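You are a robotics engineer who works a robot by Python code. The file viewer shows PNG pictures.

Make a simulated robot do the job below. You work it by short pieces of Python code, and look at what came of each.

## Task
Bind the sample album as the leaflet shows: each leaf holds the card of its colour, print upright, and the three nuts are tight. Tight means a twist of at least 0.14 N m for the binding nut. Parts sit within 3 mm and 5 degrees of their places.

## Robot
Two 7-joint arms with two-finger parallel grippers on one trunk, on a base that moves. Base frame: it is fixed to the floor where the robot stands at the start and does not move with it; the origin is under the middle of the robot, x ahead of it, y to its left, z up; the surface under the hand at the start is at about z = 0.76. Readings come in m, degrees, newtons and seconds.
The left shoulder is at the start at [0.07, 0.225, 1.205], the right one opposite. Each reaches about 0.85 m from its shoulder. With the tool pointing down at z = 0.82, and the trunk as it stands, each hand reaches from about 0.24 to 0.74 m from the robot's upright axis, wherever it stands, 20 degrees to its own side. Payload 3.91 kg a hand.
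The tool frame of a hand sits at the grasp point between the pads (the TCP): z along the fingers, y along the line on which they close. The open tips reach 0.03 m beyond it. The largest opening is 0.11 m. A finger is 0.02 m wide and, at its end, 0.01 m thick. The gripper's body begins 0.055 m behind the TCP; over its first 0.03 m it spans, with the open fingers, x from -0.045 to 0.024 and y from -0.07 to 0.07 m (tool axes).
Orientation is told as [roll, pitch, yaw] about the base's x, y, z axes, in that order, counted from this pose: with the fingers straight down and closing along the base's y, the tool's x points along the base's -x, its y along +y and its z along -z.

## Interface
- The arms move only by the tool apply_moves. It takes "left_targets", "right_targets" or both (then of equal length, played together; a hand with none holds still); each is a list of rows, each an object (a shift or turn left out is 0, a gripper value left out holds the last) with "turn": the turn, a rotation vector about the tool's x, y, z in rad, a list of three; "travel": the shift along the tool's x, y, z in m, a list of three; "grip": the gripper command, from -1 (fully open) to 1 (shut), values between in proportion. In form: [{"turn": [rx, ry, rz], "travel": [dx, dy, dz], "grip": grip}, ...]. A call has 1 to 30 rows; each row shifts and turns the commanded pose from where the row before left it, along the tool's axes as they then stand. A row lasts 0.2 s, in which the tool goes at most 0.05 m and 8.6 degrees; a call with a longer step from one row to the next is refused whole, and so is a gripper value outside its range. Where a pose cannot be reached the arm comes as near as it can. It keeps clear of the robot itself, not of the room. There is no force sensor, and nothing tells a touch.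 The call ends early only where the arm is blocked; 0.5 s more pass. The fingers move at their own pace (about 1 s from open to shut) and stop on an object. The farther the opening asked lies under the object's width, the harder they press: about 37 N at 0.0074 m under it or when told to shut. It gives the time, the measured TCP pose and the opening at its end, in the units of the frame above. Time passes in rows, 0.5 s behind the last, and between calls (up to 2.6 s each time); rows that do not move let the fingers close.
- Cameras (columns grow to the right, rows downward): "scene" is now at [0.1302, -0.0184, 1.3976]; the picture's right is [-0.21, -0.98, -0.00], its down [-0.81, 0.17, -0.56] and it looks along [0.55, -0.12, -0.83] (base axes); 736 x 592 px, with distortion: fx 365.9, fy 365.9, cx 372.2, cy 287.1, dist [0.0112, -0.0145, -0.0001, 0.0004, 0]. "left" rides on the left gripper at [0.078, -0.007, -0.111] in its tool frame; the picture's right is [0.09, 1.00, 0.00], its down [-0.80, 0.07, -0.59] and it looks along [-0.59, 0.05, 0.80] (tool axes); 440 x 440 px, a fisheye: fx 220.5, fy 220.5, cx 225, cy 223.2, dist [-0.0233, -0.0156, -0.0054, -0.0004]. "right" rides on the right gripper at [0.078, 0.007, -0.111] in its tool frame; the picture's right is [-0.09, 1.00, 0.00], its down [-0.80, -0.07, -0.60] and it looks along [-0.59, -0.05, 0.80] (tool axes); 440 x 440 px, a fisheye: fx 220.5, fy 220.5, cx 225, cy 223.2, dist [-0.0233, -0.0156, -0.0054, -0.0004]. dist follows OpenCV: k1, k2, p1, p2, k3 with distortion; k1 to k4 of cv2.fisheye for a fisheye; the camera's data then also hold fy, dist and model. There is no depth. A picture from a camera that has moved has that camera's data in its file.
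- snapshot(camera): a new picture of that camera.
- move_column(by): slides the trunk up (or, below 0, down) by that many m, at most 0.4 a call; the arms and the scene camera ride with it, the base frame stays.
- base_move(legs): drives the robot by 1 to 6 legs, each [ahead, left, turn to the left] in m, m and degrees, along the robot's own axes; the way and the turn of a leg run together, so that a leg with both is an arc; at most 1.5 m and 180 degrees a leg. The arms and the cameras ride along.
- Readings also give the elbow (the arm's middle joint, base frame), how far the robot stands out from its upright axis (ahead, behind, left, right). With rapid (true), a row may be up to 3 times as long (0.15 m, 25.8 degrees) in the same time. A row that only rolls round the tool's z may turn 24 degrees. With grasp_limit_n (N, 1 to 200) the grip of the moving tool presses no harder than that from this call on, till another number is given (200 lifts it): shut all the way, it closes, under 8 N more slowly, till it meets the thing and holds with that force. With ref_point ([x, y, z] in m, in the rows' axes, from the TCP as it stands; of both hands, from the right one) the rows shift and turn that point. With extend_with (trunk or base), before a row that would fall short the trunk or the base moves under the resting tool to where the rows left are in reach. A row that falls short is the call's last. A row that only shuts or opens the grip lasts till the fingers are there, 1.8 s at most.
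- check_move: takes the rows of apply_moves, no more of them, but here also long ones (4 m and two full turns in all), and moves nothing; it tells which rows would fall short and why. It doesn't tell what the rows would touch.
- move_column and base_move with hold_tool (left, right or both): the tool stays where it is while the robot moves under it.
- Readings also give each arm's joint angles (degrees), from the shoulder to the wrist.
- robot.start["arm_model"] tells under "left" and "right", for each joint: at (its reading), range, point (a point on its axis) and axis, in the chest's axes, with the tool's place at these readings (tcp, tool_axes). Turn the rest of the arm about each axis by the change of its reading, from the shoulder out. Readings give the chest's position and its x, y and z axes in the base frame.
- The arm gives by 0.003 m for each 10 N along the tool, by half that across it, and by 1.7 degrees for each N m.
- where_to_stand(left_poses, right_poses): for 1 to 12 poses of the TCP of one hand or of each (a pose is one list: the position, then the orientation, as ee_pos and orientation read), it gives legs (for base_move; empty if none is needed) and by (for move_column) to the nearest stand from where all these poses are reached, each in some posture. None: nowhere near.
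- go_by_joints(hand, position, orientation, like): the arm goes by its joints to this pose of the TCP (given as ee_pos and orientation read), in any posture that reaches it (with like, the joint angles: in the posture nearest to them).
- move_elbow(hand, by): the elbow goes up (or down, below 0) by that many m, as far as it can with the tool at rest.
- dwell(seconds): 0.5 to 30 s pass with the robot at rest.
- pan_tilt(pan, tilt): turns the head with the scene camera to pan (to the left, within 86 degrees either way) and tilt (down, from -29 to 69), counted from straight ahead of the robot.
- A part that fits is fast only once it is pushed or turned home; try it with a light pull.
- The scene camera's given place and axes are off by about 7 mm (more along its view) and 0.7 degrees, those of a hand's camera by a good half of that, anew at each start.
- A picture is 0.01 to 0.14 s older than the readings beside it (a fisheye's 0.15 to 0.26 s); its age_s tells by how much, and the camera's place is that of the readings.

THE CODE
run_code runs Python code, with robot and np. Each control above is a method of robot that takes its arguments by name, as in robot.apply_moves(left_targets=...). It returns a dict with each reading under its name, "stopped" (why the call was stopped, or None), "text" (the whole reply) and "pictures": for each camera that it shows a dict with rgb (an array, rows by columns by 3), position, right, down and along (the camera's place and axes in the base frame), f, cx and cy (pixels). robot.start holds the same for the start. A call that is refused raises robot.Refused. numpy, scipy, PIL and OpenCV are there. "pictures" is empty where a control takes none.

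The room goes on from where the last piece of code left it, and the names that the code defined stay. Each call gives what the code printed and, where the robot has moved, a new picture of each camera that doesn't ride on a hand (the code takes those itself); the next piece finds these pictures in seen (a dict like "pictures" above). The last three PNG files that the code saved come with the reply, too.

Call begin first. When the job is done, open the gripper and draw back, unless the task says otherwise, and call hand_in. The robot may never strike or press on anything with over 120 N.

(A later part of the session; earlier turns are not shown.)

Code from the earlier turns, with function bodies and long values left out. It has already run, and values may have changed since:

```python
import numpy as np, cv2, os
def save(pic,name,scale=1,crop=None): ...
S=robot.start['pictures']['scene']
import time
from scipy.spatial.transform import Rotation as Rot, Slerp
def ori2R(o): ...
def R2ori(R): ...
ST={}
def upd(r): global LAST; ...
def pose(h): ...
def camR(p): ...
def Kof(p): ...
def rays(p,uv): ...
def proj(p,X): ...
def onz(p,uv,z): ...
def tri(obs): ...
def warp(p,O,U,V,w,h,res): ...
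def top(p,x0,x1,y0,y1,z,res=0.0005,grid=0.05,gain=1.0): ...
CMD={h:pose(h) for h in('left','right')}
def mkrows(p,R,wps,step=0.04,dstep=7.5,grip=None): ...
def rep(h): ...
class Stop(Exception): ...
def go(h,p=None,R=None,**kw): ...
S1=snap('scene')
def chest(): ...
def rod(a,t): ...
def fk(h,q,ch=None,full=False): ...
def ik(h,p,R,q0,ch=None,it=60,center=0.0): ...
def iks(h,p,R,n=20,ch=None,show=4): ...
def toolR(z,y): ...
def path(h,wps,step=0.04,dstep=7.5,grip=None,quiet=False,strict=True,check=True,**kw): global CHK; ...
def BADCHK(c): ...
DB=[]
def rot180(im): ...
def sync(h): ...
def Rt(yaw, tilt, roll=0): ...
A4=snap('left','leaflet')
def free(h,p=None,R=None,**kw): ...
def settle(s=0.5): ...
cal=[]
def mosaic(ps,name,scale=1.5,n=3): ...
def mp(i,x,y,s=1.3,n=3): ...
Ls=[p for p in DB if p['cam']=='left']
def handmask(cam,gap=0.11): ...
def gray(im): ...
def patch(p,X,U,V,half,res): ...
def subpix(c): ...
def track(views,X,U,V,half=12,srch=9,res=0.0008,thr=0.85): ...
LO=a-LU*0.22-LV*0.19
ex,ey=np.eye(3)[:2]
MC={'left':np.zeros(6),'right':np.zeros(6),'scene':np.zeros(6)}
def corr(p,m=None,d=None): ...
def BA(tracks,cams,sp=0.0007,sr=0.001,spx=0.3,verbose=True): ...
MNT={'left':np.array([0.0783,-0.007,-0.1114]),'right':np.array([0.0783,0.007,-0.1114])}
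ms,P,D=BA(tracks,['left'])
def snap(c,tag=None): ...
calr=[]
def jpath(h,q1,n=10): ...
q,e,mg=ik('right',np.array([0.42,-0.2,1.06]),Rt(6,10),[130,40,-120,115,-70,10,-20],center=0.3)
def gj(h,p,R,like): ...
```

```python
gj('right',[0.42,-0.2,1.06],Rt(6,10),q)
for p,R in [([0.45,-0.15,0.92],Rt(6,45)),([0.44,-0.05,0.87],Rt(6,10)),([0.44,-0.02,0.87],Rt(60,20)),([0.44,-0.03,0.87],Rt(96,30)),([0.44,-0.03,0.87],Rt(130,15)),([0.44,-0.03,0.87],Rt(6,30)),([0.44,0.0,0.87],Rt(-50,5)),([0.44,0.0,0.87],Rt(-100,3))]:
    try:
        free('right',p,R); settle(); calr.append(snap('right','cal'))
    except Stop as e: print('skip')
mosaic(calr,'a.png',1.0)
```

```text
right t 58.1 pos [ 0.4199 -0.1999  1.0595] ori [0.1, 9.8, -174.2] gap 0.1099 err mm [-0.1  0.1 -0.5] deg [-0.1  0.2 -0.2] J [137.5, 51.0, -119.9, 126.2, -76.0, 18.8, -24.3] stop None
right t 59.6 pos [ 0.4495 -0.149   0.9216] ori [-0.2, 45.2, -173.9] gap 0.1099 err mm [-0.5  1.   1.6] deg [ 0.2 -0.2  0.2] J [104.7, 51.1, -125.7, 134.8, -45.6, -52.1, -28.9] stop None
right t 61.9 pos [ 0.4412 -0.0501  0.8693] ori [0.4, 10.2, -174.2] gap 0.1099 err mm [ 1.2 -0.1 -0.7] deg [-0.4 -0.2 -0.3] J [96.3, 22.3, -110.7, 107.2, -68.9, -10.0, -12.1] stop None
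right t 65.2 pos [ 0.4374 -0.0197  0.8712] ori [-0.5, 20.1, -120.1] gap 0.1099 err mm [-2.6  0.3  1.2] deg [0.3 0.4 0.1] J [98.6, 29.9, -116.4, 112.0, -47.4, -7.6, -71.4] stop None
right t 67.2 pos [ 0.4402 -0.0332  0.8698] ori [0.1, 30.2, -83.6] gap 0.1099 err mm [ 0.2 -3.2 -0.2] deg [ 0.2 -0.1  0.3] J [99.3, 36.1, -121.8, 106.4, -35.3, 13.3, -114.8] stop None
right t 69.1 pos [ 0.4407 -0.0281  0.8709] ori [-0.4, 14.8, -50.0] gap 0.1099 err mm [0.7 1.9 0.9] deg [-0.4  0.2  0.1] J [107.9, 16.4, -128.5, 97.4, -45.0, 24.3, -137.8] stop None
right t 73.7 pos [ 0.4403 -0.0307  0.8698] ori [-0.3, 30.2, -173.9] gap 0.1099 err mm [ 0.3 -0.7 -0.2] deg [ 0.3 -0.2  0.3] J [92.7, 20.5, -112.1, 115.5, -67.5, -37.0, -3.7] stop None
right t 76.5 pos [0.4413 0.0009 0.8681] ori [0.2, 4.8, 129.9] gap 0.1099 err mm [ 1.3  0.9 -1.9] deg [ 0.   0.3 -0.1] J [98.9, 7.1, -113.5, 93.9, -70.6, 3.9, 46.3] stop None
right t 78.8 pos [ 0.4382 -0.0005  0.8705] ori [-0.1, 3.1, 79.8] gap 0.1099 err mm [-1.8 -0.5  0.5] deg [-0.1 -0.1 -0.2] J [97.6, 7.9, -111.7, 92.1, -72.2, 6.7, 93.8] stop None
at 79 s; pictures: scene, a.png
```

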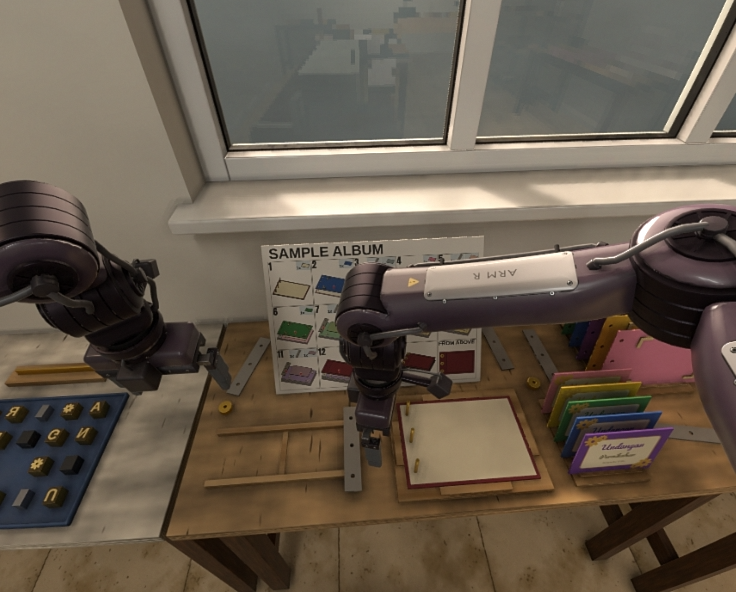

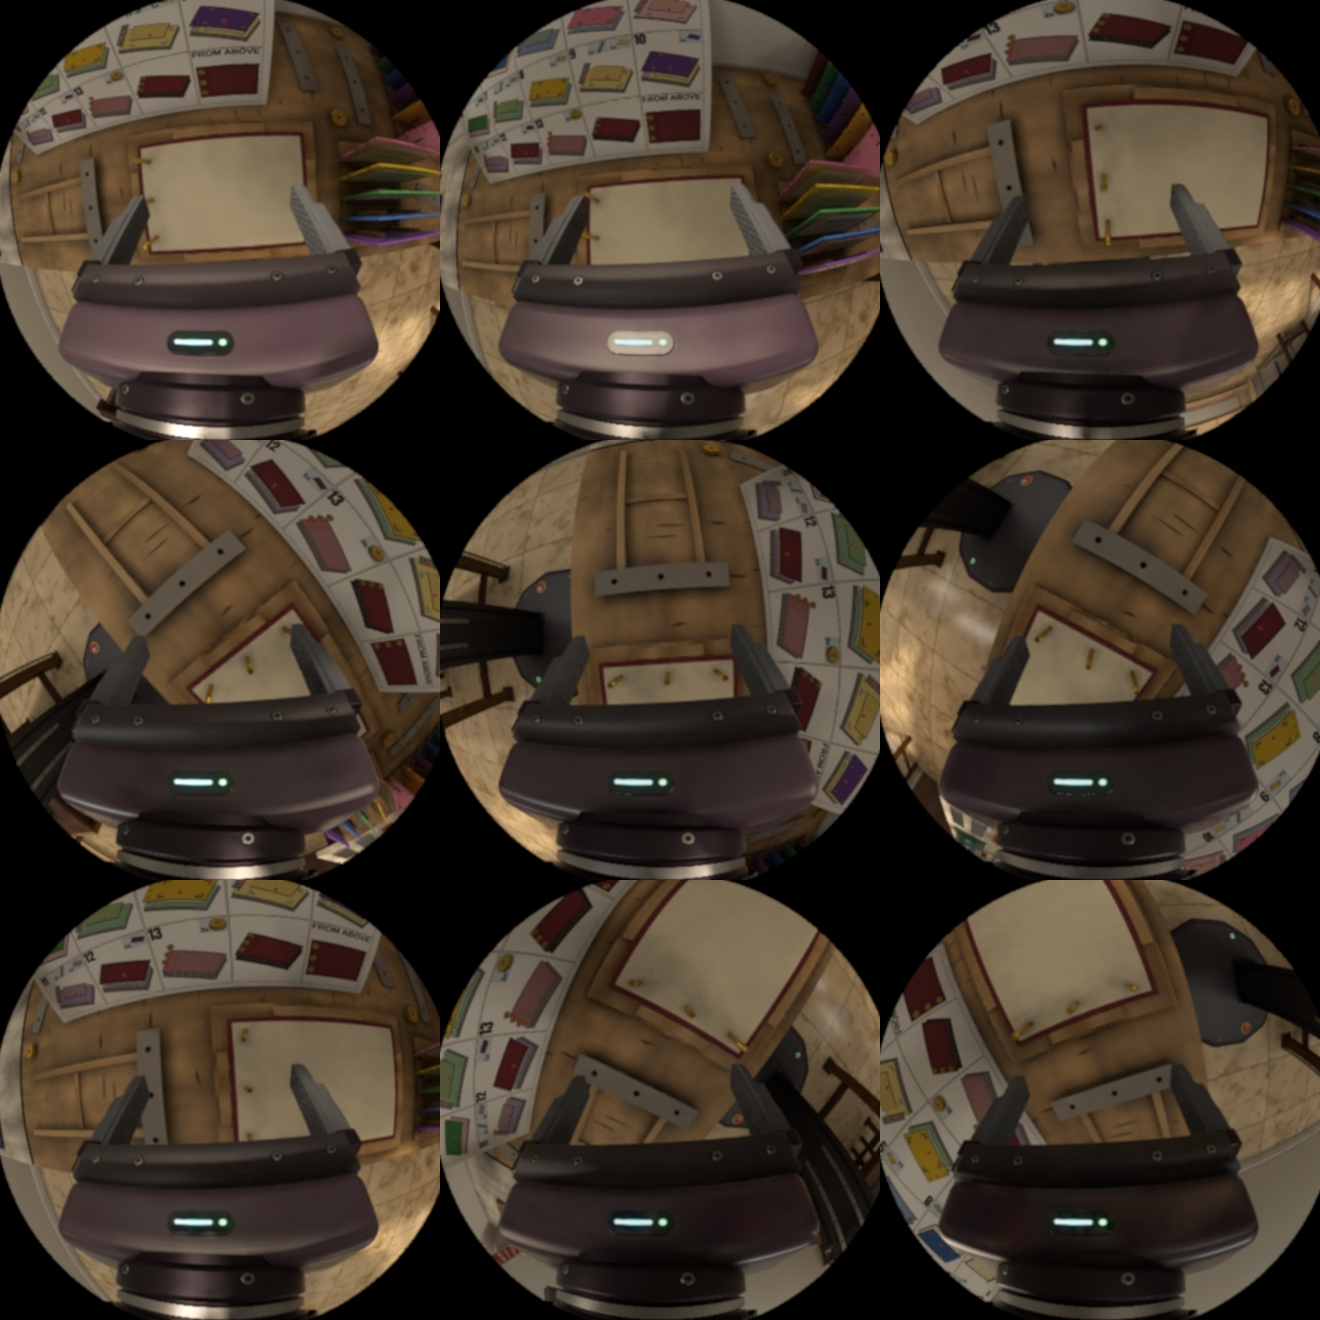

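```python
free('right',[0.42,-0.25,1.0],Rt(6,10))
Sx=snap('scene')
for p in (S,S1): p['cam']='scene'; p['idx']=len(DB); p['st']={}; corr(p); DB.append(p)
# leaflet plane from previous BA
PL=np.array([X for X in P if X[0]>0.55 and X[2]>0.77]); c0=PL.mean(0); n=np.linalg.svd(PL-c0)[2][2]; n*=np.sign(n[2]); print(n,np.std((PL-c0)@n))
LU=np.cross([0,0,1],n); LU/=np.linalg.norm(LU); LU*=-np.sign(LU[1]); LV=np.cross(LU,n); LV*=-np.sign(LV[2]); print(LU,LV,np.degrees(np.arctan2(LU[0],-LU[1])))
LO=LO-n*((LO-c0)@n)
im2=warp(S1,LO-0.02*LU,LU,LV,0.42,0.28,0.0008)
seeds=[(LO-0.02*LU+LU*u*0.0008+LV*v*0.0008,LU,LV) for u,v in cv2.goodFeaturesToTrack(gray(im2),70,0.05,22,blockSize=7)[:,0]]
for X in [(0.4876,0.0566,0.7765),(0.4353,0.0516,0.7765),(0.3839,0.0468,0.7765),(0.5174,-0.0359,0.774),(0.3798,-0.0459,0.774),(0.538,-0.243,0.774),(0.398,-0.256,0.774),(0.5393,0.0554,0.761),(0.4489,0.0024,0.761),(0.4984,0.3032,0.773)]:
    seeds.append((np.array(X),ex,ey))
tracks=[(s[0],track(DB,*s,thr=0.8)) for s in seeds]; tracks=[t for t in tracks if len(t[1])>=4]
print(len(tracks),sum(len(t[1]) for t in tracks))
t0=time.time(); ms,P,D=BA(tracks,['left','right','scene']); print(time.time()-t0)
print(P[-10:])
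```

```text
right t 82.8 pos [ 0.4202 -0.2501  0.9974] ori [-0.5, 9.8, -173.8] gap 0.1099 err mm [ 0.2 -0.1 -2.6] deg [0.5 0.3 0.3] J [135.4, 60.3, -130.8, 127.3, -71.4, 8.5, -33.7] stop None
[-0.8661 -0.0846  0.4927] 0.00042946311412291147
[ 0.0972 -0.9953  0.    ] [-0.4904 -0.0479 -0.8702] 5.57664973910434
54 383
left mount mm [1.1523 0.2673 4.2085] +- [0.3932 0.4227 0.5236] deg [-0.4041 -0.2248  0.0078] +- [0.0812 0.0705 0.0742]
right mount mm [ 4.7588 -1.1651 -2.9152] +- [0.5709 0.6792 0.6317] deg [ 0.1623  0.5223 -0.2456] +- [0.1407 0.0985 0.0931]
scene mount mm [ 2.8523 -3.0056 -7.0496] +- [1.3773 1.9228 1.1013] deg [ 0.1049 -0.0611  0.3809] +- [0.1516 0.108  0.0824]
3 left 27 med px 0.08 [-0.4 -1.   0.6] [ 0.05  0.01 -0.03] read-cam [ 1.7 -0.5 -0.2]
2 left 23 med px 0.07 [ 0.2  0.9 -0.9] [-0.02  0.02  0.05] read-cam [ 0.8 -0.7  0. ]
23 scene 54 med px 0.09 [-0.1 -0.2  0.1] [-0.    0.   -0.01] 
25 scene 54 med px 0.09 [-0.1 -0.1  0.1] [-0.01  0.   -0.  ] 
14 right 15 med px 0.10 [ 0.1 -0.6  0.2] [-0.01 -0.01 -0.01] read-cam [-0.9 -1.8  0. ]
15 right 22 med px 0.12 [-0.3  0.5  0.2] [-0.02 -0.01  0.04] read-cam [-1.1  0.1  0.2]
24 scene 33 med px 0.08 [ 0.2  0.1 -0. ] [ 0.01 -0.01  0.  ] 
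9 left 5 med px 0.12 [ 0.3  0.3 -0.1] [ 0.01 -0.   -0.02] read-cam [ 1.2 -0.  -0.7]
0 left 15 med px 0.10 [ 0.6 -0.  -0.1] [-0.01 -0.02  0.01] read-cam [ 1.  -1.5  0. ]
5 left 10 med px 0.10 [ 1.2 -0.5  0.1] [-0.01 -0.02 -0.02] read-cam [ 1.7 -0.6 -0.9]
10 left 15 med px 0.09 [ 0.5 -0.6  0.4] [-0.01 -0.03 -0.03] read-cam [-0.1  0.7 -1.1]
11 left 10 med px 0.06 [-0.4 -0.6 -0. ] [-0.02  0.    0.01] read-cam [-1.7 -0.3 -0.4]
20 right 17 med px 0.14 [-0.2 -0.2  0.5] [ 0.01 -0.   -0.01] read-cam [-1.6 -1.1  0.9]
21 right 17 med px 0.14 [-0.1  0.4  0.4] [ 0.03  0.02 -0.03] read-cam [-0.4  1.4 -0.2]
6 left 6 med px 0.09 [0.9 0.3 0.2] [ 0.01 -0.02  0.  ] read-cam [ 0.1  0.  -0.6]
7 left 12 med px 0.11 [-0.  -0.1  0.7] [-0.02 -0.    0.02] read-cam [ 0.2 -1.7  1. ]
8 left 10 med px 0.11 [-0.4  0.1 -0.7] [-0.01  0.02  0.01] read-cam [-0.6 -1.3 -1.6]
16 right 7 med px 0.20 [-0.8  0.2 -0.4] [0.   0.02 0.01] read-cam [-1.  -0.2 -1.5]
22 right 1 med px 0.37 [-0.9  0.1 -0.7] [-0.    0.03  0.01] read-cam [-1.5  0.4 -1.9]
12 left 7 med px 0.13 [-0.1  0.1 -0.2] [-0.01  0.01  0.02] read-cam [-0.2 -0.8 -0.4]
13 left 7 med px 0.08 [-0.1  0.5 -0.5] [ 0.02  0.   -0.01] read-cam [ 0.1  1.4 -1.3]
4 left 5 med px 0.15 [-0.2 -0.3 -0.6] [-0.01  0.    0.01] read-cam [-0.8 -1.2  0.2]
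1 left 7 med px 0.22 [ 0.9 -0.6  0.5] [-0.03 -0.04  0.  ] read-cam [ 0.3 -0.4  1.5]
18 right 4 med px 0.10 [-0.6  1.1  0.2] [0.03 0.02 0.01] read-cam [-1.6 -0.9 -0.5]
21.743156909942627
[[ 0.7027 -0.1545  0.9848]
 [ 0.6242 -0.1781  0.8416]
 [ 0.488   0.0565  0.7756]
 [ 0.4358  0.0514  0.7755]
 [ 0.3841  0.0466  0.7753]
 [ 0.518  -0.036   0.7728]
 [ 0.5424 -0.2517  0.7734]
 [ 0.5386  0.055   0.7599]
 [ 0.45    0.0023  0.7602]
 [ 0.4981  0.3025  0.7733]]
at 83 s; pictures: scene
```

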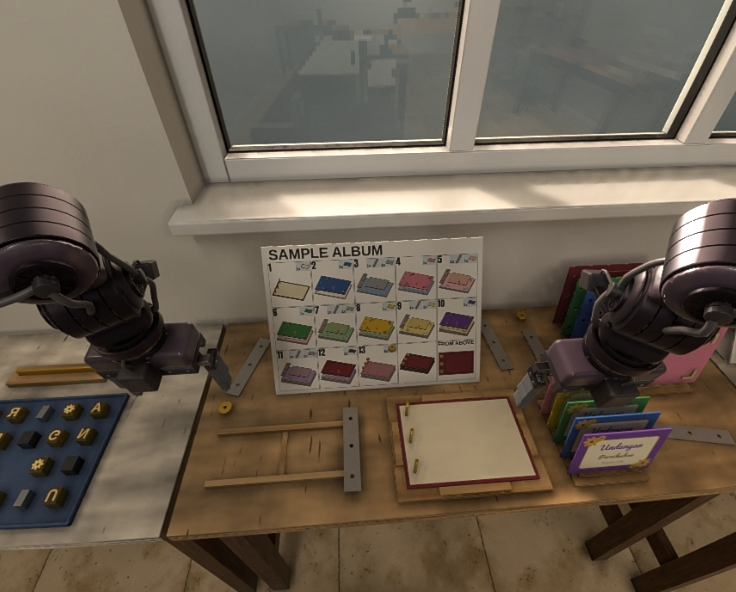

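```python
MC.update(ms)
for p in DB: corr(p,None,D.get(p['idx']))
MAP=[(P[j],tracks[j]) for j in range(len(P))]
def snap(c,tag=None):
    r=upd(robot.snapshot(camera=c)); p=r['pictures'][c]
    p['cam']=c; p['tag']=tag; p['idx']=len(DB); p['st']=dict(ST); d=np.zeros(6)
    if c!='scene':
        p['tp'],p['tR']=pose(c); dd=(p['tp']+p['tR']@MNT[c]-np.array(p['position']))/2
        d[:3]=dd; p['tp']=p['tp']-dd
    corr(p,None,d); DB.append(p); return p
YAW=5.58
def Rz(a): return Rot.from_euler('z',a,degrees=True).as_matrix()
TR=Rz(YAW); TO=np.array([0.448,-0.054,0.76])
def W(u,v=None,w=None): 
    a=np.array([u,v,w] if v is not None else u,float); return TO+a@TR.T
def T(X): return (np.array(X)-TO)@TR
def topT(p,u0,u1,v0,v1,w,res=0.0003,grid=0.02,gain=1.3):
    im=warp(p,W(u1,v1,w),-TR[:,1],-TR[:,0],v1-v0,u1-u0,res)
    im=np.clip(im.astype(float)*gain,0,255).astype(np.uint8)
    if grid:
        us=np.arange(np.ceil(u0/grid),u1/grid)*grid; vs=np.arange(np.ceil(v0/grid),v1/grid)*grid
        for x in us:
            r=int(round((u1-x)/res)); cv2.putText(im,'%d'%round(x*1e3),(2,r+4),0,0.4,(0,255,255),1)
            for y in vs: cv2.drawMarker(im,(int(round((v1-y)/res)),r),(0,255,255),cv2.MARKER_CROSS,5,1)
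        for y in vs: cv2.putText(im,'%d'%round(y*1e3),(int(round((v1-y)/res))-12,12),0,0.4,(0,255,255),1)
    return im
save(topT(DB[20],-0.13,0.13,-0.25,0.14,0.013),'a.png')
def sideT(p,u0,u1,v,w0,w1,res=0.0002,grid=0.01,gain=1.5):
    im=warp(p,W(u0,v,w1),TR[:,0],[0,0,-1],u1-u0,w1-w0,res); im=np.clip(im.astype(float)*gain,0,255).astype(np.uint8)
    for x in np.arange(np.ceil(u0/grid),u1/grid)*grid:
        c=int(round((x-u0)/res)); cv2.putText(im,'%d'%round(x*1e3),(c-8,12),0,0.35,(0,255,255),1)
        for z in np.arange(np.ceil(w0/grid),w1/grid)*grid:
            r=int(round((w1-z)/res)); cv2.drawMarker(im,(c,r),(0,255,255),cv2.MARKER_CROSS,5,1); cv2.putText(im,'%d'%round(z*1e3),(2,r+4),0,0.35,(0,255,255),1)
    return im
save(np.vstack([sideT(DB[i],-0.08,0.08,0,0,0.07) for i in(6,1,11)]),'b.png')
save(np.hstack([topT(DB[i],-0.09,0.09,-0.03,0.03,0.013,res=0.0002,grid=0.01) for i in(4,5,6,8)]),'c.png')
```

```text
at 83 s; pictures: a.png, b.png, c.png
```

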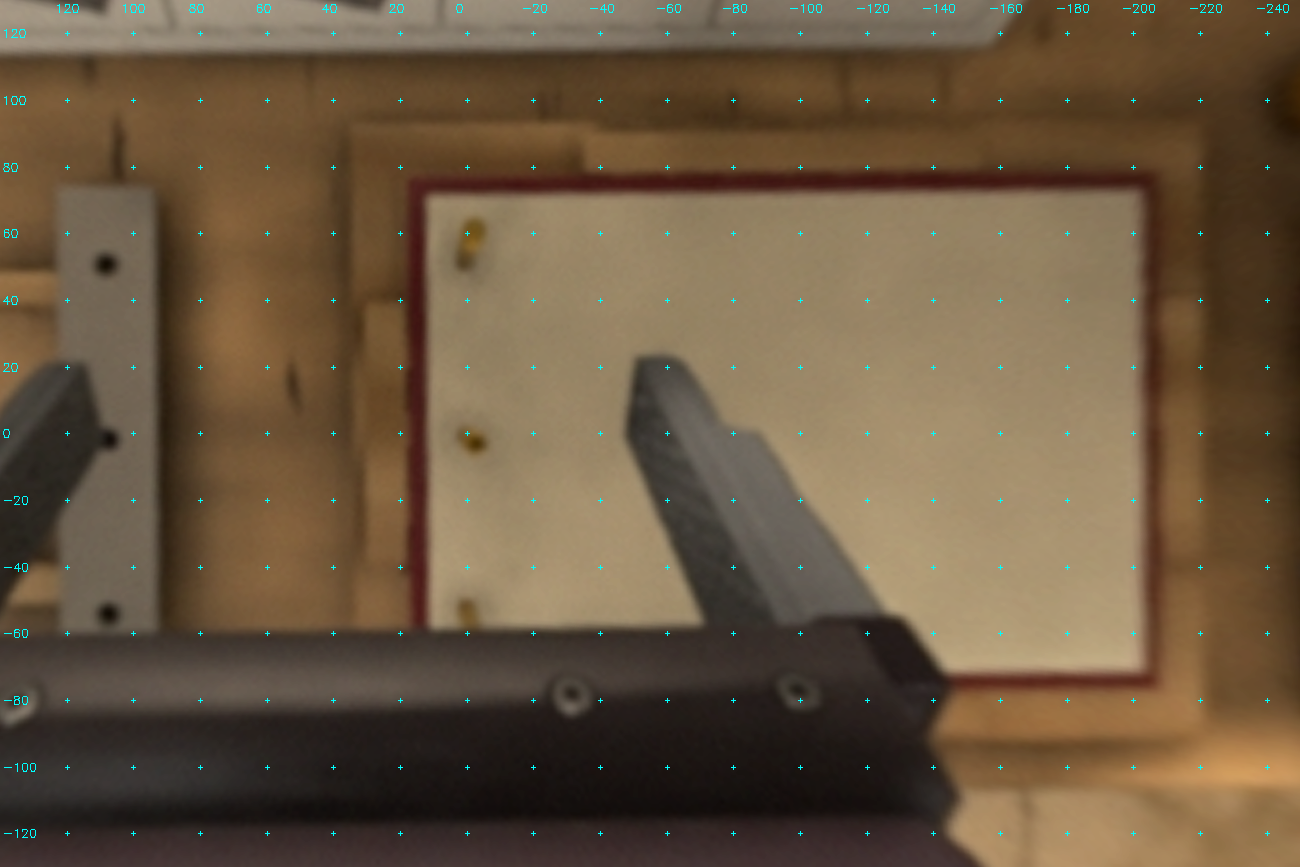

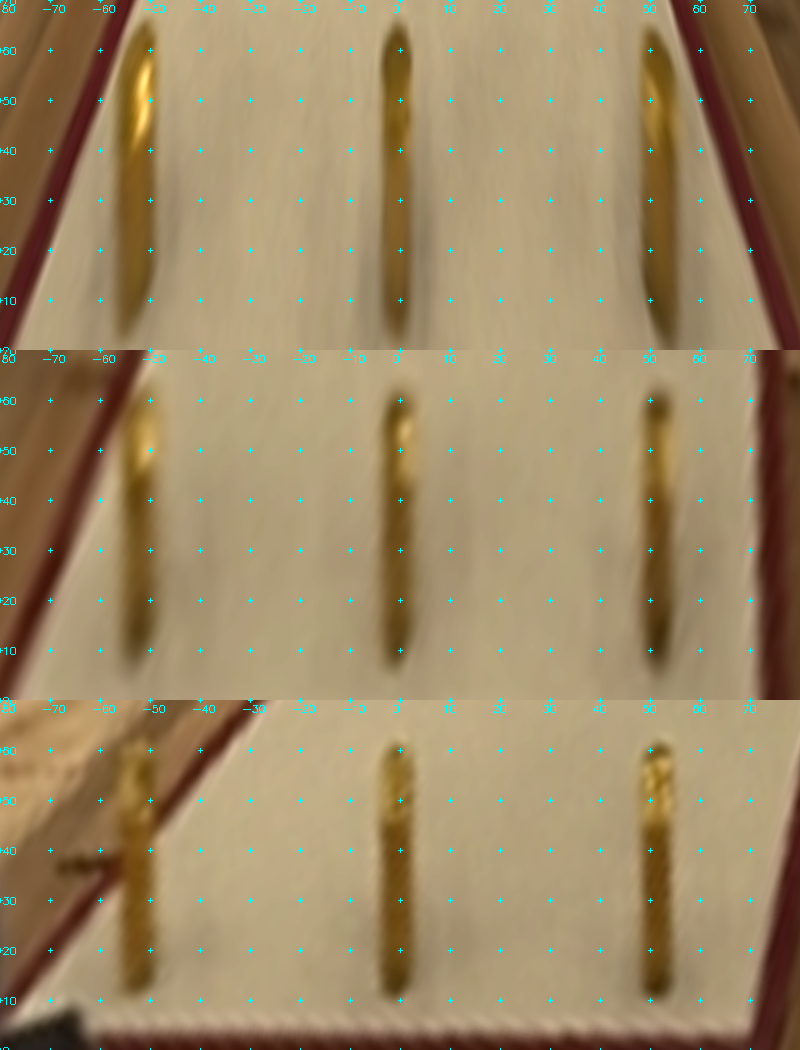

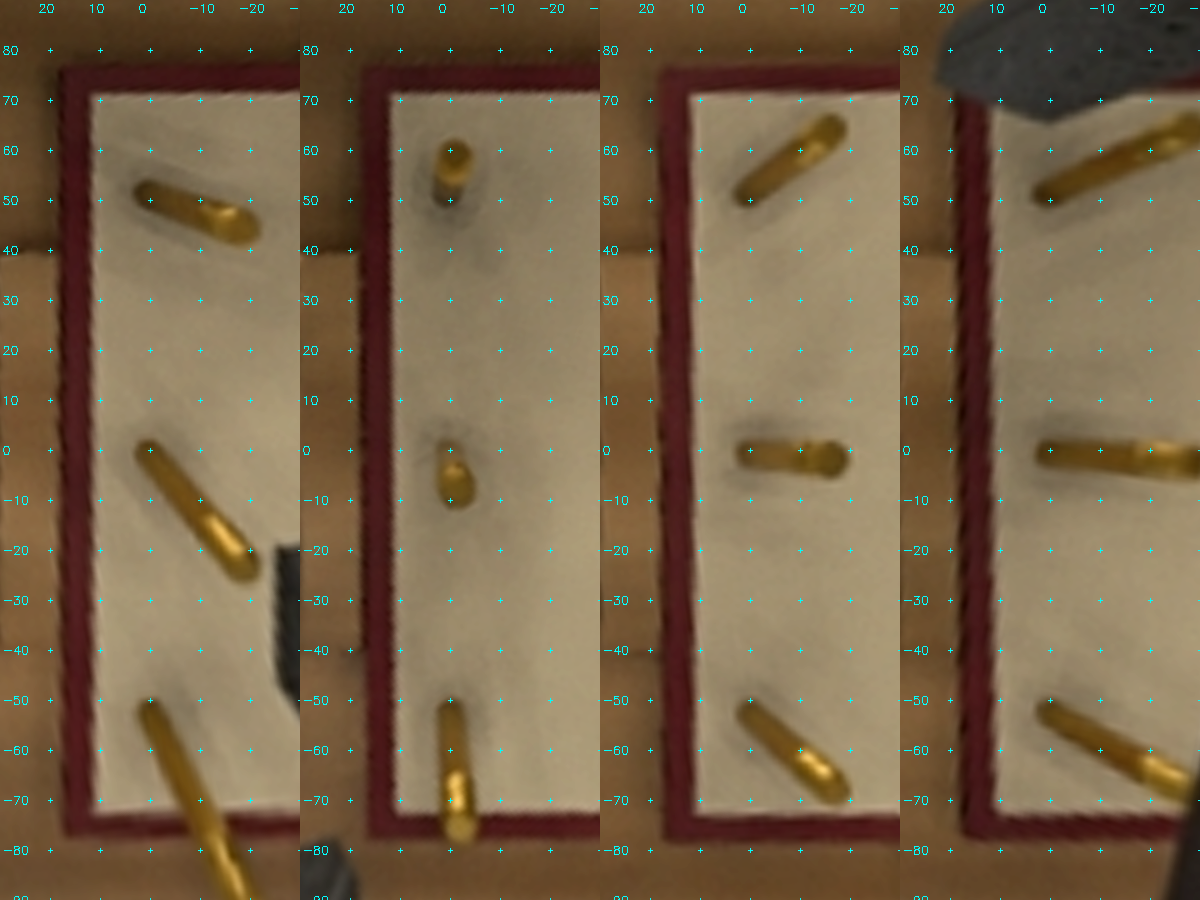

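```python
TO=W(-0.0006,0,0)
rk=[]
for p,R in [([0.40,-0.36,0.99],Rt(6,35)),([0.50,-0.40,1.0],Rt(-5,35)),([0.52,-0.56,1.0],Rt(6,35)),([0.56,-0.30,0.99],Rt(-60,35)),([0.62,-0.30,0.95],Rt(-55,40)),([0.46,-0.24,0.90],Rt(-60,40))]:
    try:
        free('right',p,R); settle(); rk.append(snap('right','rack'))
    except Stop as e: print('skip')
mosaic(rk,'a.png',1.4)
```

```text
right t 84.0 pos [ 0.3978 -0.3598  0.9909] ori [0.5, 35.3, -174.1] gap 0.1099 err mm [-2.2  0.2  0.9] deg [-0.4 -0.3 -0.4] J [124.4, 110.5, -115.9, 137.6, -69.8, -16.2, -71.5] stop None
right t 86.1 pos [ 0.5029 -0.399   1.    ] ori [-0.1, 35.0, 175.1] gap 0.1099 err mm [2.9 1.  0. ] deg [ 0.1 -0.   0.2] J [120.6, 88.5, -117.4, 117.2, -62.3, -16.6, -60.5] stop None
right t 88.2 pos [ 0.5203 -0.5615  0.9975] ori [-0.1, 34.9, -174.0] gap 0.1099 err mm [ 0.3 -1.5 -2.5] deg [0.1 0.1 0.1] J [115.7, 91.2, -112.5, 86.2, -58.6, 5.6, -99.4] stop None
right t 91.1 pos [ 0.5574 -0.2989  0.993 ] ori [-0.2, 35.4, 120.1] gap 0.1099 err mm [-2.6  1.1  3. ] deg [-0.3 -0.3  0.2] J [117.1, 32.5, -125.6, 96.1, -84.7, -10.8, 29.0] stop None
right t 93.2 pos [ 0.6209 -0.3006  0.9511] ori [-0.1, 39.7, 124.7] gap 0.1099 err mm [ 0.9 -0.6  1.1] deg [ 0.3  0.1 -0.2] J [110.7, 24.8, -131.3, 81.9, -74.0, -14.5, 20.4] stop None
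right t 95.7 pos [ 0.4589 -0.2402  0.9001] ori [0.1, 40.2, 120.3] gap 0.1099 err mm [-1.1 -0.2  0.1] deg [-0.2 -0.   0.2] J [114.5, 14.4, -139.0, 113.4, -78.1, -12.6, 63.0] stop None
at 96 s; pictures: scene, a.png
```

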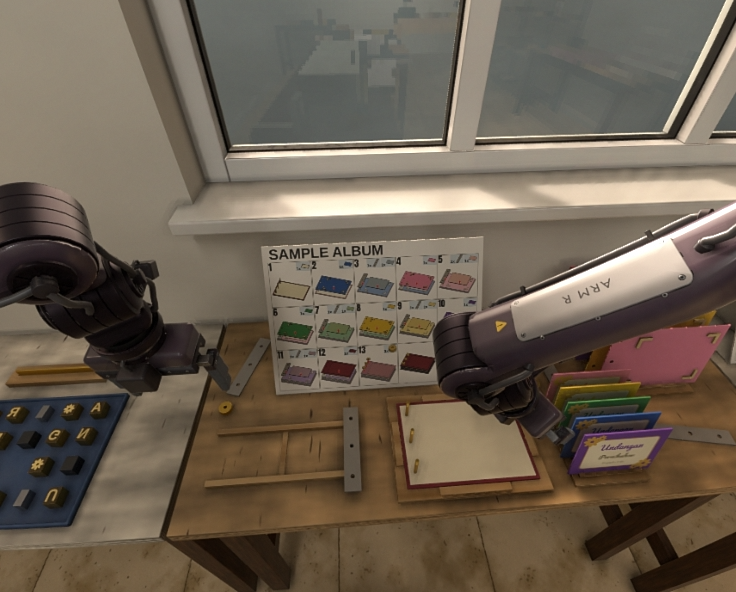

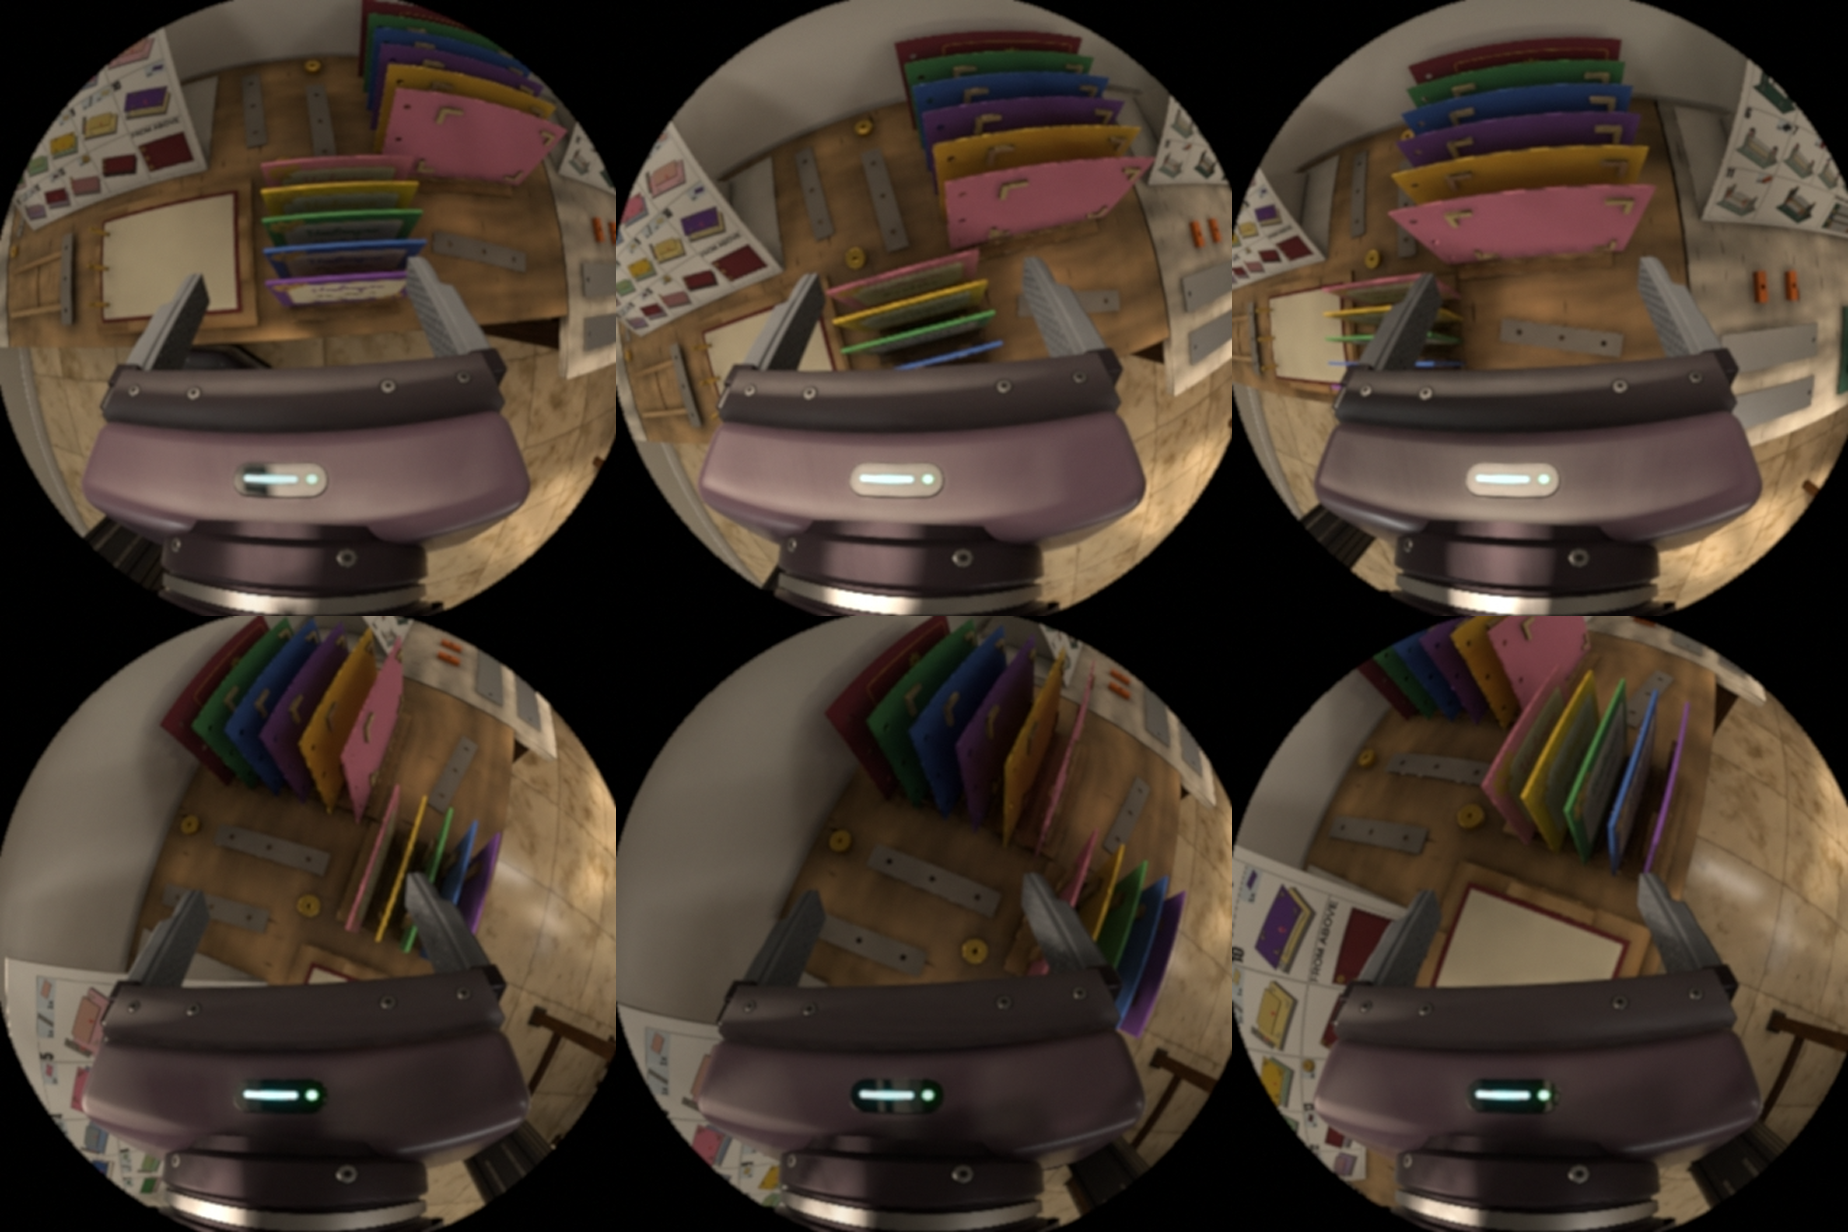

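```python
def mt_(lst,views=None,s=1.4,n=3):
    views=views or rk
    obs=[]
    for x,y in lst:
        i=int(x//(440*s))+n*int(y//(440*s)); obs.append((views[i],np.array(mp(i,x,y,s,n))))
    X,e=tri(obs); return np.round(T(X)*1e3,1),np.abs(e).max()
LT={'cover':[(895,42),(1409,70),(163,724),(827,710)],'green':[(905,64),(1407,90),(192,727),(867,716)],'blue':[(915,86),(1403,114),(225,731),(909,725)],'purple':[(923,112),(1398,142),(261,737),(956,739)],'yellow':[(935,145),(1393,174),(300,746),(1004,757)],'pink':[(946,182),(1389,212),(342,756),(1052,779),(396,88)]}
RTc={'cover':[(1080,38),(1621,41)],'green':[(1092,57),(1624,62)],'blue':[(1108,78),(1632,86)],'purple':[(1123,101),(1639,114)],'yellow':[(1139,127),(1647,147),(555,104)],'pink':[(1155,158),(1654,186),(566,129)]}
for k in LT: print(k,mt_(LT[k]),mt_(RTc[k]))
print('pink BL',mt_([(1429,263),(952,249),(359,822),(1037,861)]))
print('yellow BL',mt_([(331,813),(1005,848),(1510,728)]))
CL={'pink':[(261,162),(828,293),(349,930),(1482,787)],'yellow':[(262,190),(834,322),(378,940),(1521,797)],'green':[(264,219),(842,352),(406,951),(1565,813)],'blue':[(263,247),(1610,829)],'purple':[(266,281),(1652,849)]}
CR={'pink':[(414,157),(979,252),(398,787),(1561,663)],'yellow':[(418,182),(988,281),(425,796),(1592,671)],'green':[(421,211),(995,313),(451,809),(1623,680)],'blue':[(425,241),(1002,343),(475,823),(1655,691)],'purple':[(500,834),(1687,703),(1185,896)]}
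for k in CL: print('card',k,mt_(CL[k]),mt_(CR[k]))
print('nuts',mt_([(313,66),(863,127),(190,824),(840,840),(1367,758)]),mt_([(855,258),(1372,259),(308,905),(974,950),(1470,816)]))
save(topT(rk[4],-0.12,0.36,-0.65,-0.12,0.003,res=0.0005,gain=2),'a.png')
save(topT(rk[2],-0.12,0.36,-0.65,-0.12,0.003,res=0.0005,gain=2),'b.png')
im=warp(S,W(-0.06,-0.23,0.19),-TR[:,1],[0,0,-1],0.24,0.2,0.0004); save(im,'c.png')
```

```text
cover (array([ 290.9, -383.4,  160.6]), np.float64(2.1)) (array([ 298.8, -609.8,  155.2]), np.float64(0.4))
green (array([ 256.5, -385.9,  155.8]), np.float64(2.6)) (array([ 261.3, -605.8,  152. ]), np.float64(0.1))
blue (array([ 221.3, -387.3,  154.5]), np.float64(3.2)) (array([ 223.8, -606.2,  152.1]), np.float64(0.0))
purple (array([ 185.4, -387. ,  155. ]), np.float64(3.3)) (array([ 187.7, -605.7,  152.2]), np.float64(0.2))
yellow (array([ 149.8, -387.1,  154.9]), np.float64(3.8)) (array([ 149.2, -603.6,  158. ]), np.float64(1.0))
pink (array([ 113.8, -387. ,  155.1]), np.float64(4.3)) (array([ 112.7, -604.5,  156.5]), np.float64(0.4))
pink BL (array([  84.3, -378.1,   38.4]), np.float64(4.6))
yellow BL (array([ 120.6, -388.6,    3.9]), np.float64(1.9))
card pink (array([  60.5, -258.6,  109.2]), np.float64(0.9)) (array([  60.2, -402.6,  109.1]), np.float64(1.4))
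card yellow (array([  32.9, -258.8,  108.1]), np.float64(1.4)) (array([  33.3, -403.9,  107. ]), np.float64(0.7))
card green (array([   4.5, -258.6,  105.2]), np.float64(1.2)) (array([   4.8, -402.8,  106.6]), np.float64(0.7))
card blue (array([ -22.7, -258. ,  106.5]), np.float64(1.0)) (array([ -23.4, -402.6,  105.8]), np.float64(1.0))
card purple (array([ -52.1, -258.2,  100.9]), np.float64(0.5)) (array([ -50.2, -397.2,  113.2]), np.float64(1.5))
nuts (array([ 294.7, -316.6,    8.8]), np.float64(1.1)) (array([ 106.6, -268.8,   11.1]), np.float64(1.0))
at 96 s; pictures: a.png, b.png, c.png
```

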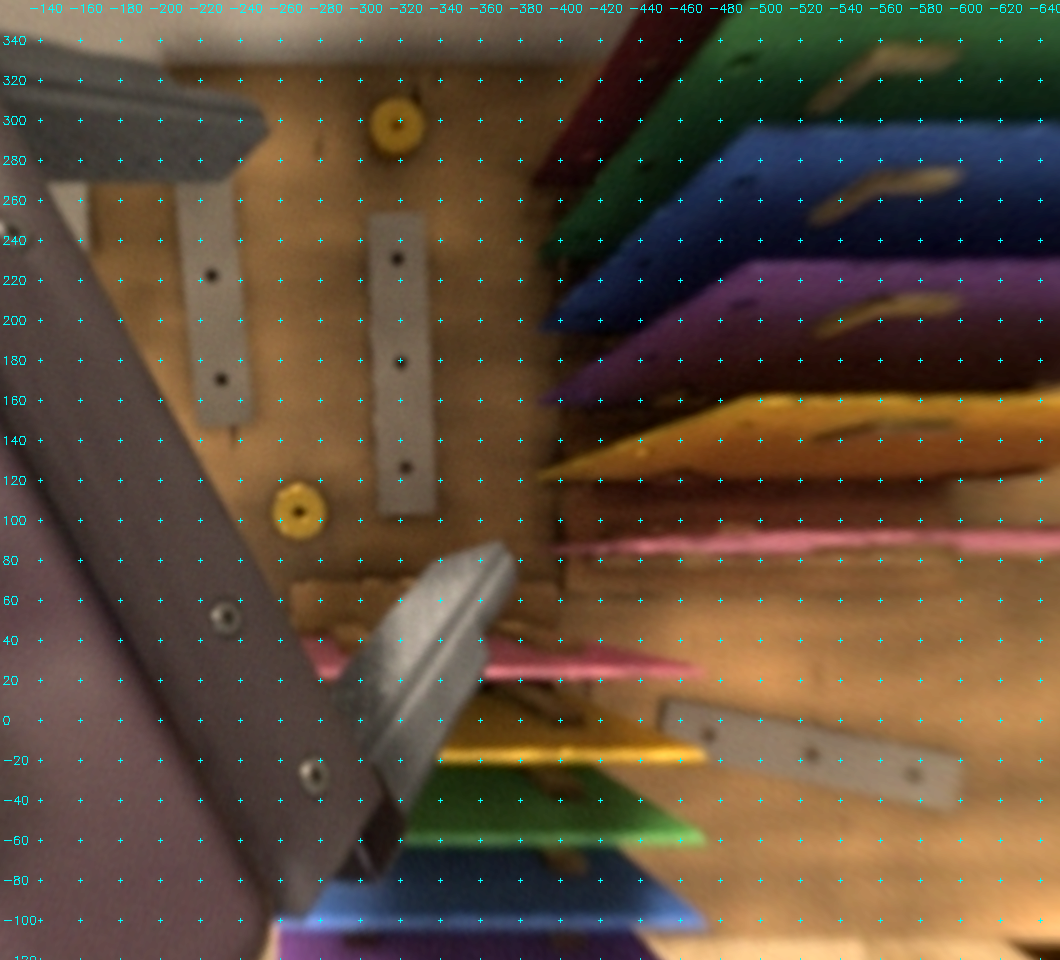

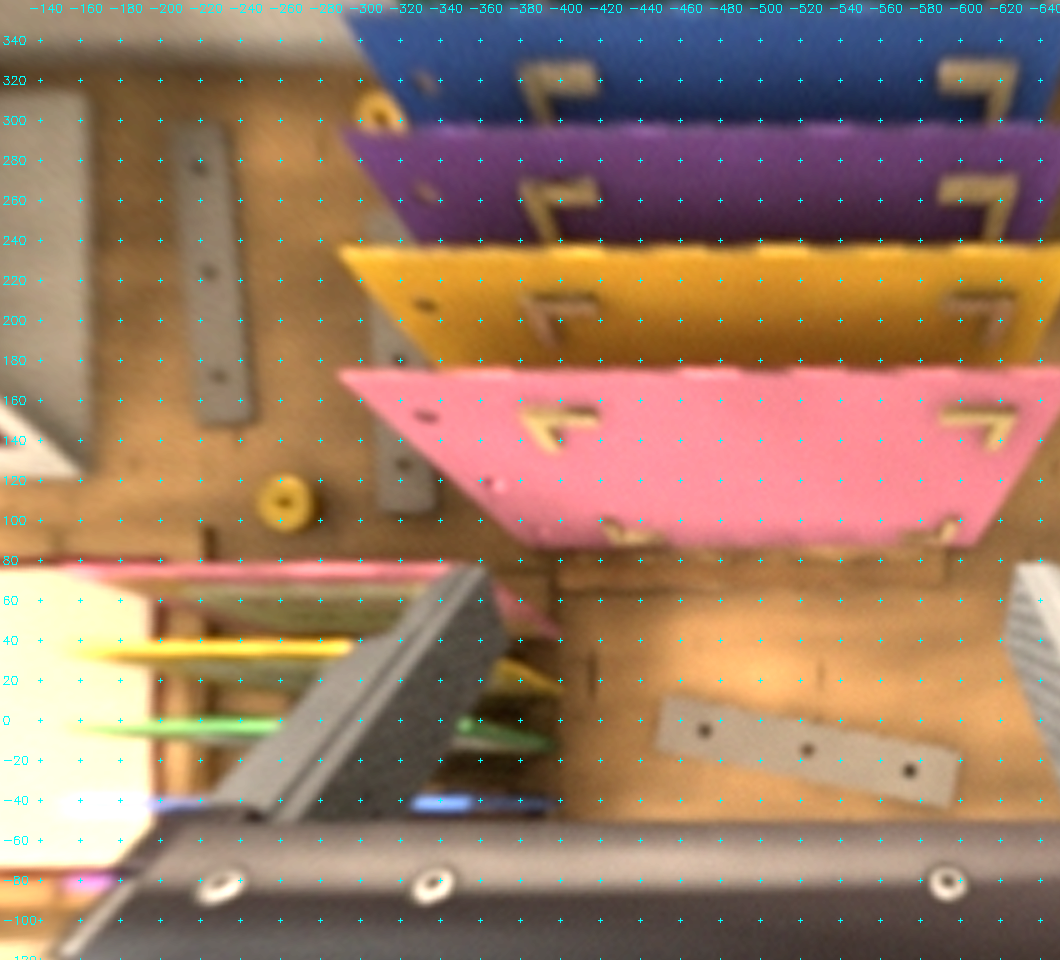

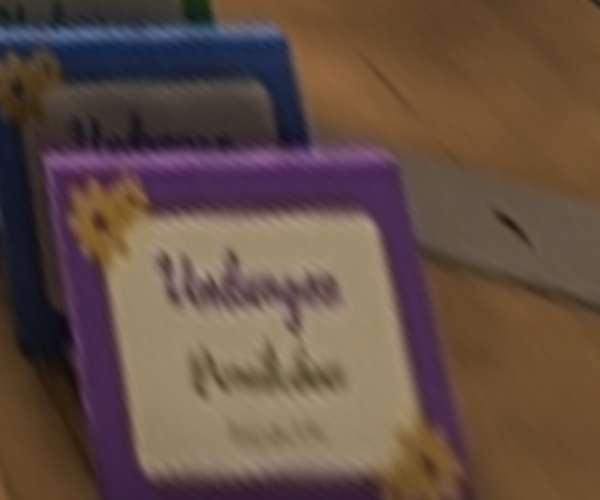

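```python
def tri2(obs):
    A=np.zeros((2,2));b=np.zeros(2)
    for p,uv in obs:
        d=(rays(p,uv)[0]@TR)[[0,2]]; d/=np.linalg.norm(d); o=T(p['position'])[[0,2]]; M=np.eye(2)-np.outer(d,d);A+=M;b+=M@o
    return np.linalg.solve(A,b)*1e3
print('sill bottom front',tri2([(S1,(400,222)),(A4,(210,11.5))]))
print('sill top front',tri2([(S1,(400,209)),(A4,(210,3))]))
print(T(S1['position']),T(A4['position']))
free('right',[0.45,-0.28,1.0],Rt(6,40))
w=[]
for p,R in [([0.55,-0.33,1.05],Rt(6,80)),([0.62,-0.30,0.98],Rt(6,75)),([0.60,-0.36,1.0],Rt(-50,70))]:
    try:
        free('right',p,R); settle(); w.append(snap('right','wall'))
    except Stop as e: print('skip')
mosaic(w,'a.png',1.4)
```

```text
sill bottom front [308.7148 279.8858]
sill top front [333.0157 294.2971]
[-0.2996  0.0835  0.6638] [ 0.041  -0.0261  0.2785]
right t 98.6 pos [ 0.4495 -0.2798  1.0008] ori [0.1, 40.0, -173.9] gap 0.1099 err mm [-0.5  0.2  0.8] deg [-0.1 -0.   0. ] J [134.9, 88.1, -133.8, 138.1, -58.6, -24.9, -53.3] stop None
right t 100.7 pos [ 0.5495 -0.3322  1.0478] ori [1.2, 80.0, -172.6] gap 0.1099 err mm [-0.5 -2.2 -2.2] deg [-0.2 -0.   0.2] J [99.5, 94.1, -125.5, 125.8, 17.4, -24.5, -102.9] stop None
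right t 102.4 pos [ 0.6202 -0.2989  0.9819] ori [-1.1, 75.4, -175.3] gap 0.1099 err mm [0.2 1.1 1.9] deg [ 0.3 -0.4 -0.2] J [91.9, 72.1, -124.2, 109.8, 20.0, -30.4, -92.9] stop None
right t 105.1 pos [ 0.5988 -0.3589  0.9991] ori [0.1, 70.2, 129.8] gap 0.1099 err mm [-1.2  1.1 -0.9] deg [-0.2 -0.1 -0.3] J [51.0, 55.4, -61.0, 104.9, -23.9, -94.4, -65.5] stop None
at 106 s; pictures: scene, a.png
```

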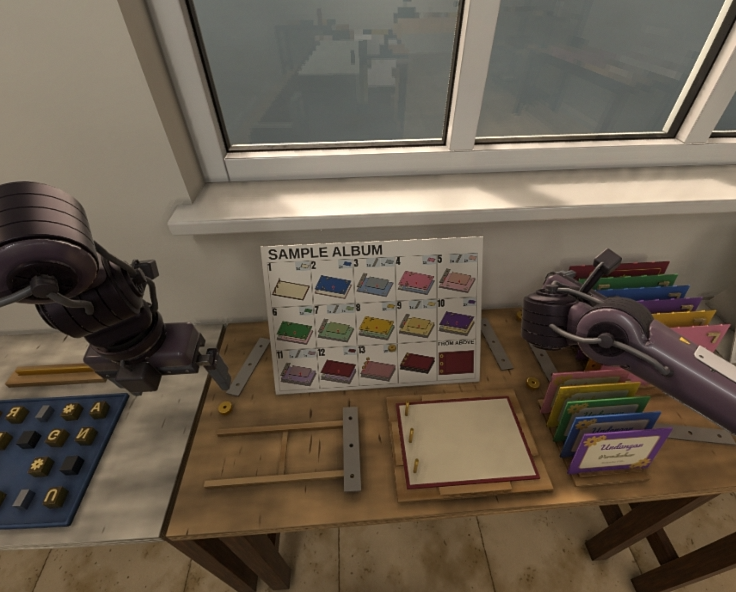

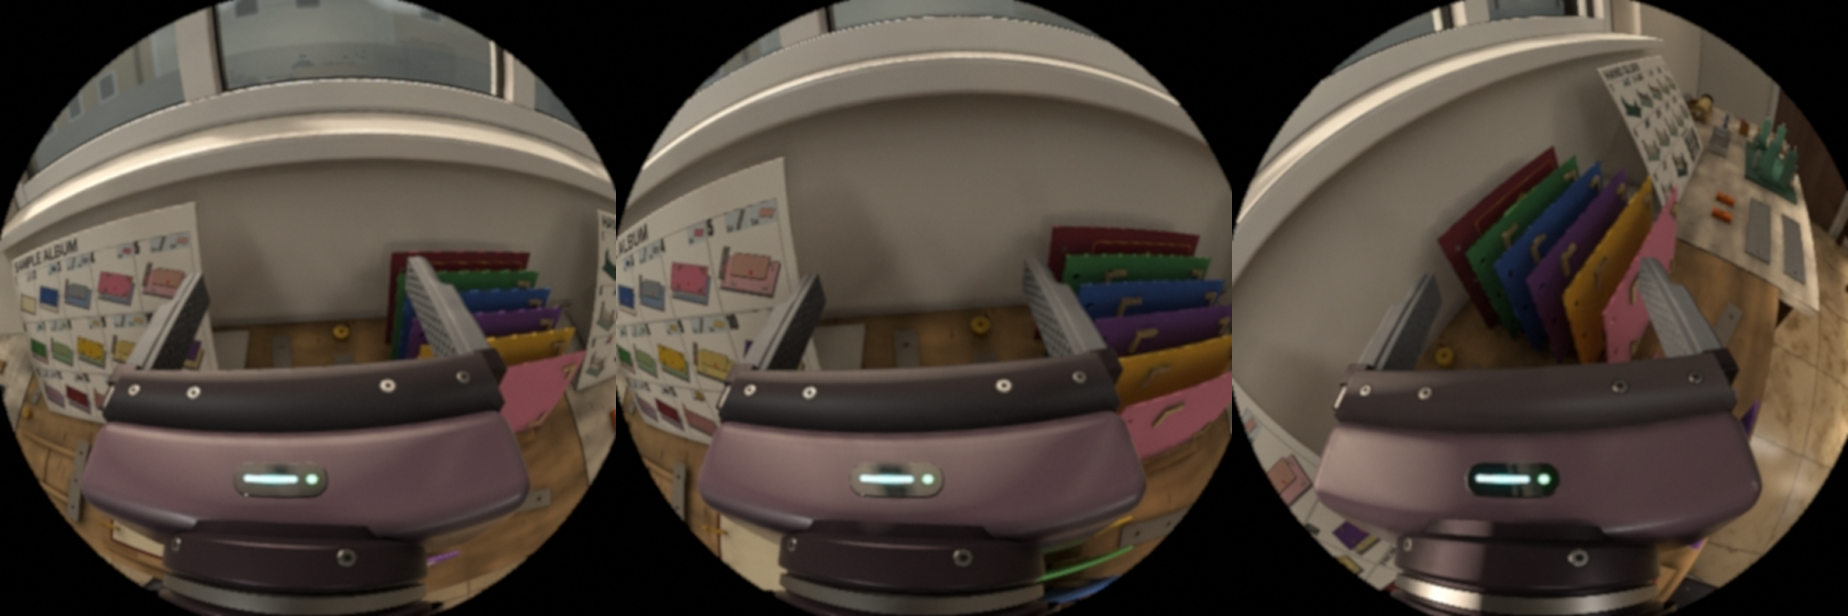

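```python
print(ST['right_elbow'])
print('sill bottom front',tri2([(S1,(400,222)),(w[0],mp(0,330,158,1.4)),(w[1],mp(1,950,93,1.4))]))
print('sill top front',tri2([(S1,(400,209)),(w[0],mp(0,330,135,1.4)),(w[1],mp(1,950,62,1.4))]))
print('sill top back',tri2([(S1,(400,173)),(w[0],mp(0,330,113,1.4)),(w[1],mp(1,950,55,1.4))]))
print('table back',T(onz(w[1],mp(1,950,308,1.4),0.76)), T(onz(S1,(500,309),0.76)))
print('table front',T(onz(S1,(400,520),0.76)), T(onz(DB[6],(342/1.3*1.3*0+ (1568-1144)/1.3,150/1.3),0.76)))
free('right',[0.52,-0.32,1.02],Rt(-10,45))
print(ST['right_elbow'])
save(S1,'a.png',3,(150,130,500,330))
save(topT(DB[12],-0.16,0.2,0.05,0.45,0.0,res=0.0004,gain=1.7),'b.png')
save(topT(DB[6],-0.16,0.14,-0.25,0.1,0.0,res=0.0004,gain=1.7),'c.png')
```

```text
[0.2218, -0.4596, 1.0947]
sill bottom front [295.8807 287.94  ]
sill top front [299.7663 313.5192]
sill top back [449.7444 314.4184]
table back [[ 0.333  -0.2785  0.    ]] [[ 0.3279 -0.2767  0.    ]]
table front [[-0.1192  0.0317  0.    ]] [[-0.1197 -0.0513  0.    ]]
right t 108.6 pos [ 0.5215 -0.3205  1.0203] ori [-0.4, 45.0, 170.1] gap 0.1099 err mm [ 1.5 -0.5  0.3] deg [ 0.3 -0.   0.4] J [40.2, 70.9, -29.1, 123.9, -76.6, -40.0, -47.6] stop None
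[0.1528, -0.5037, 1.1341]
at 109 s; pictures: scene, a.png, b.png, c.png
```

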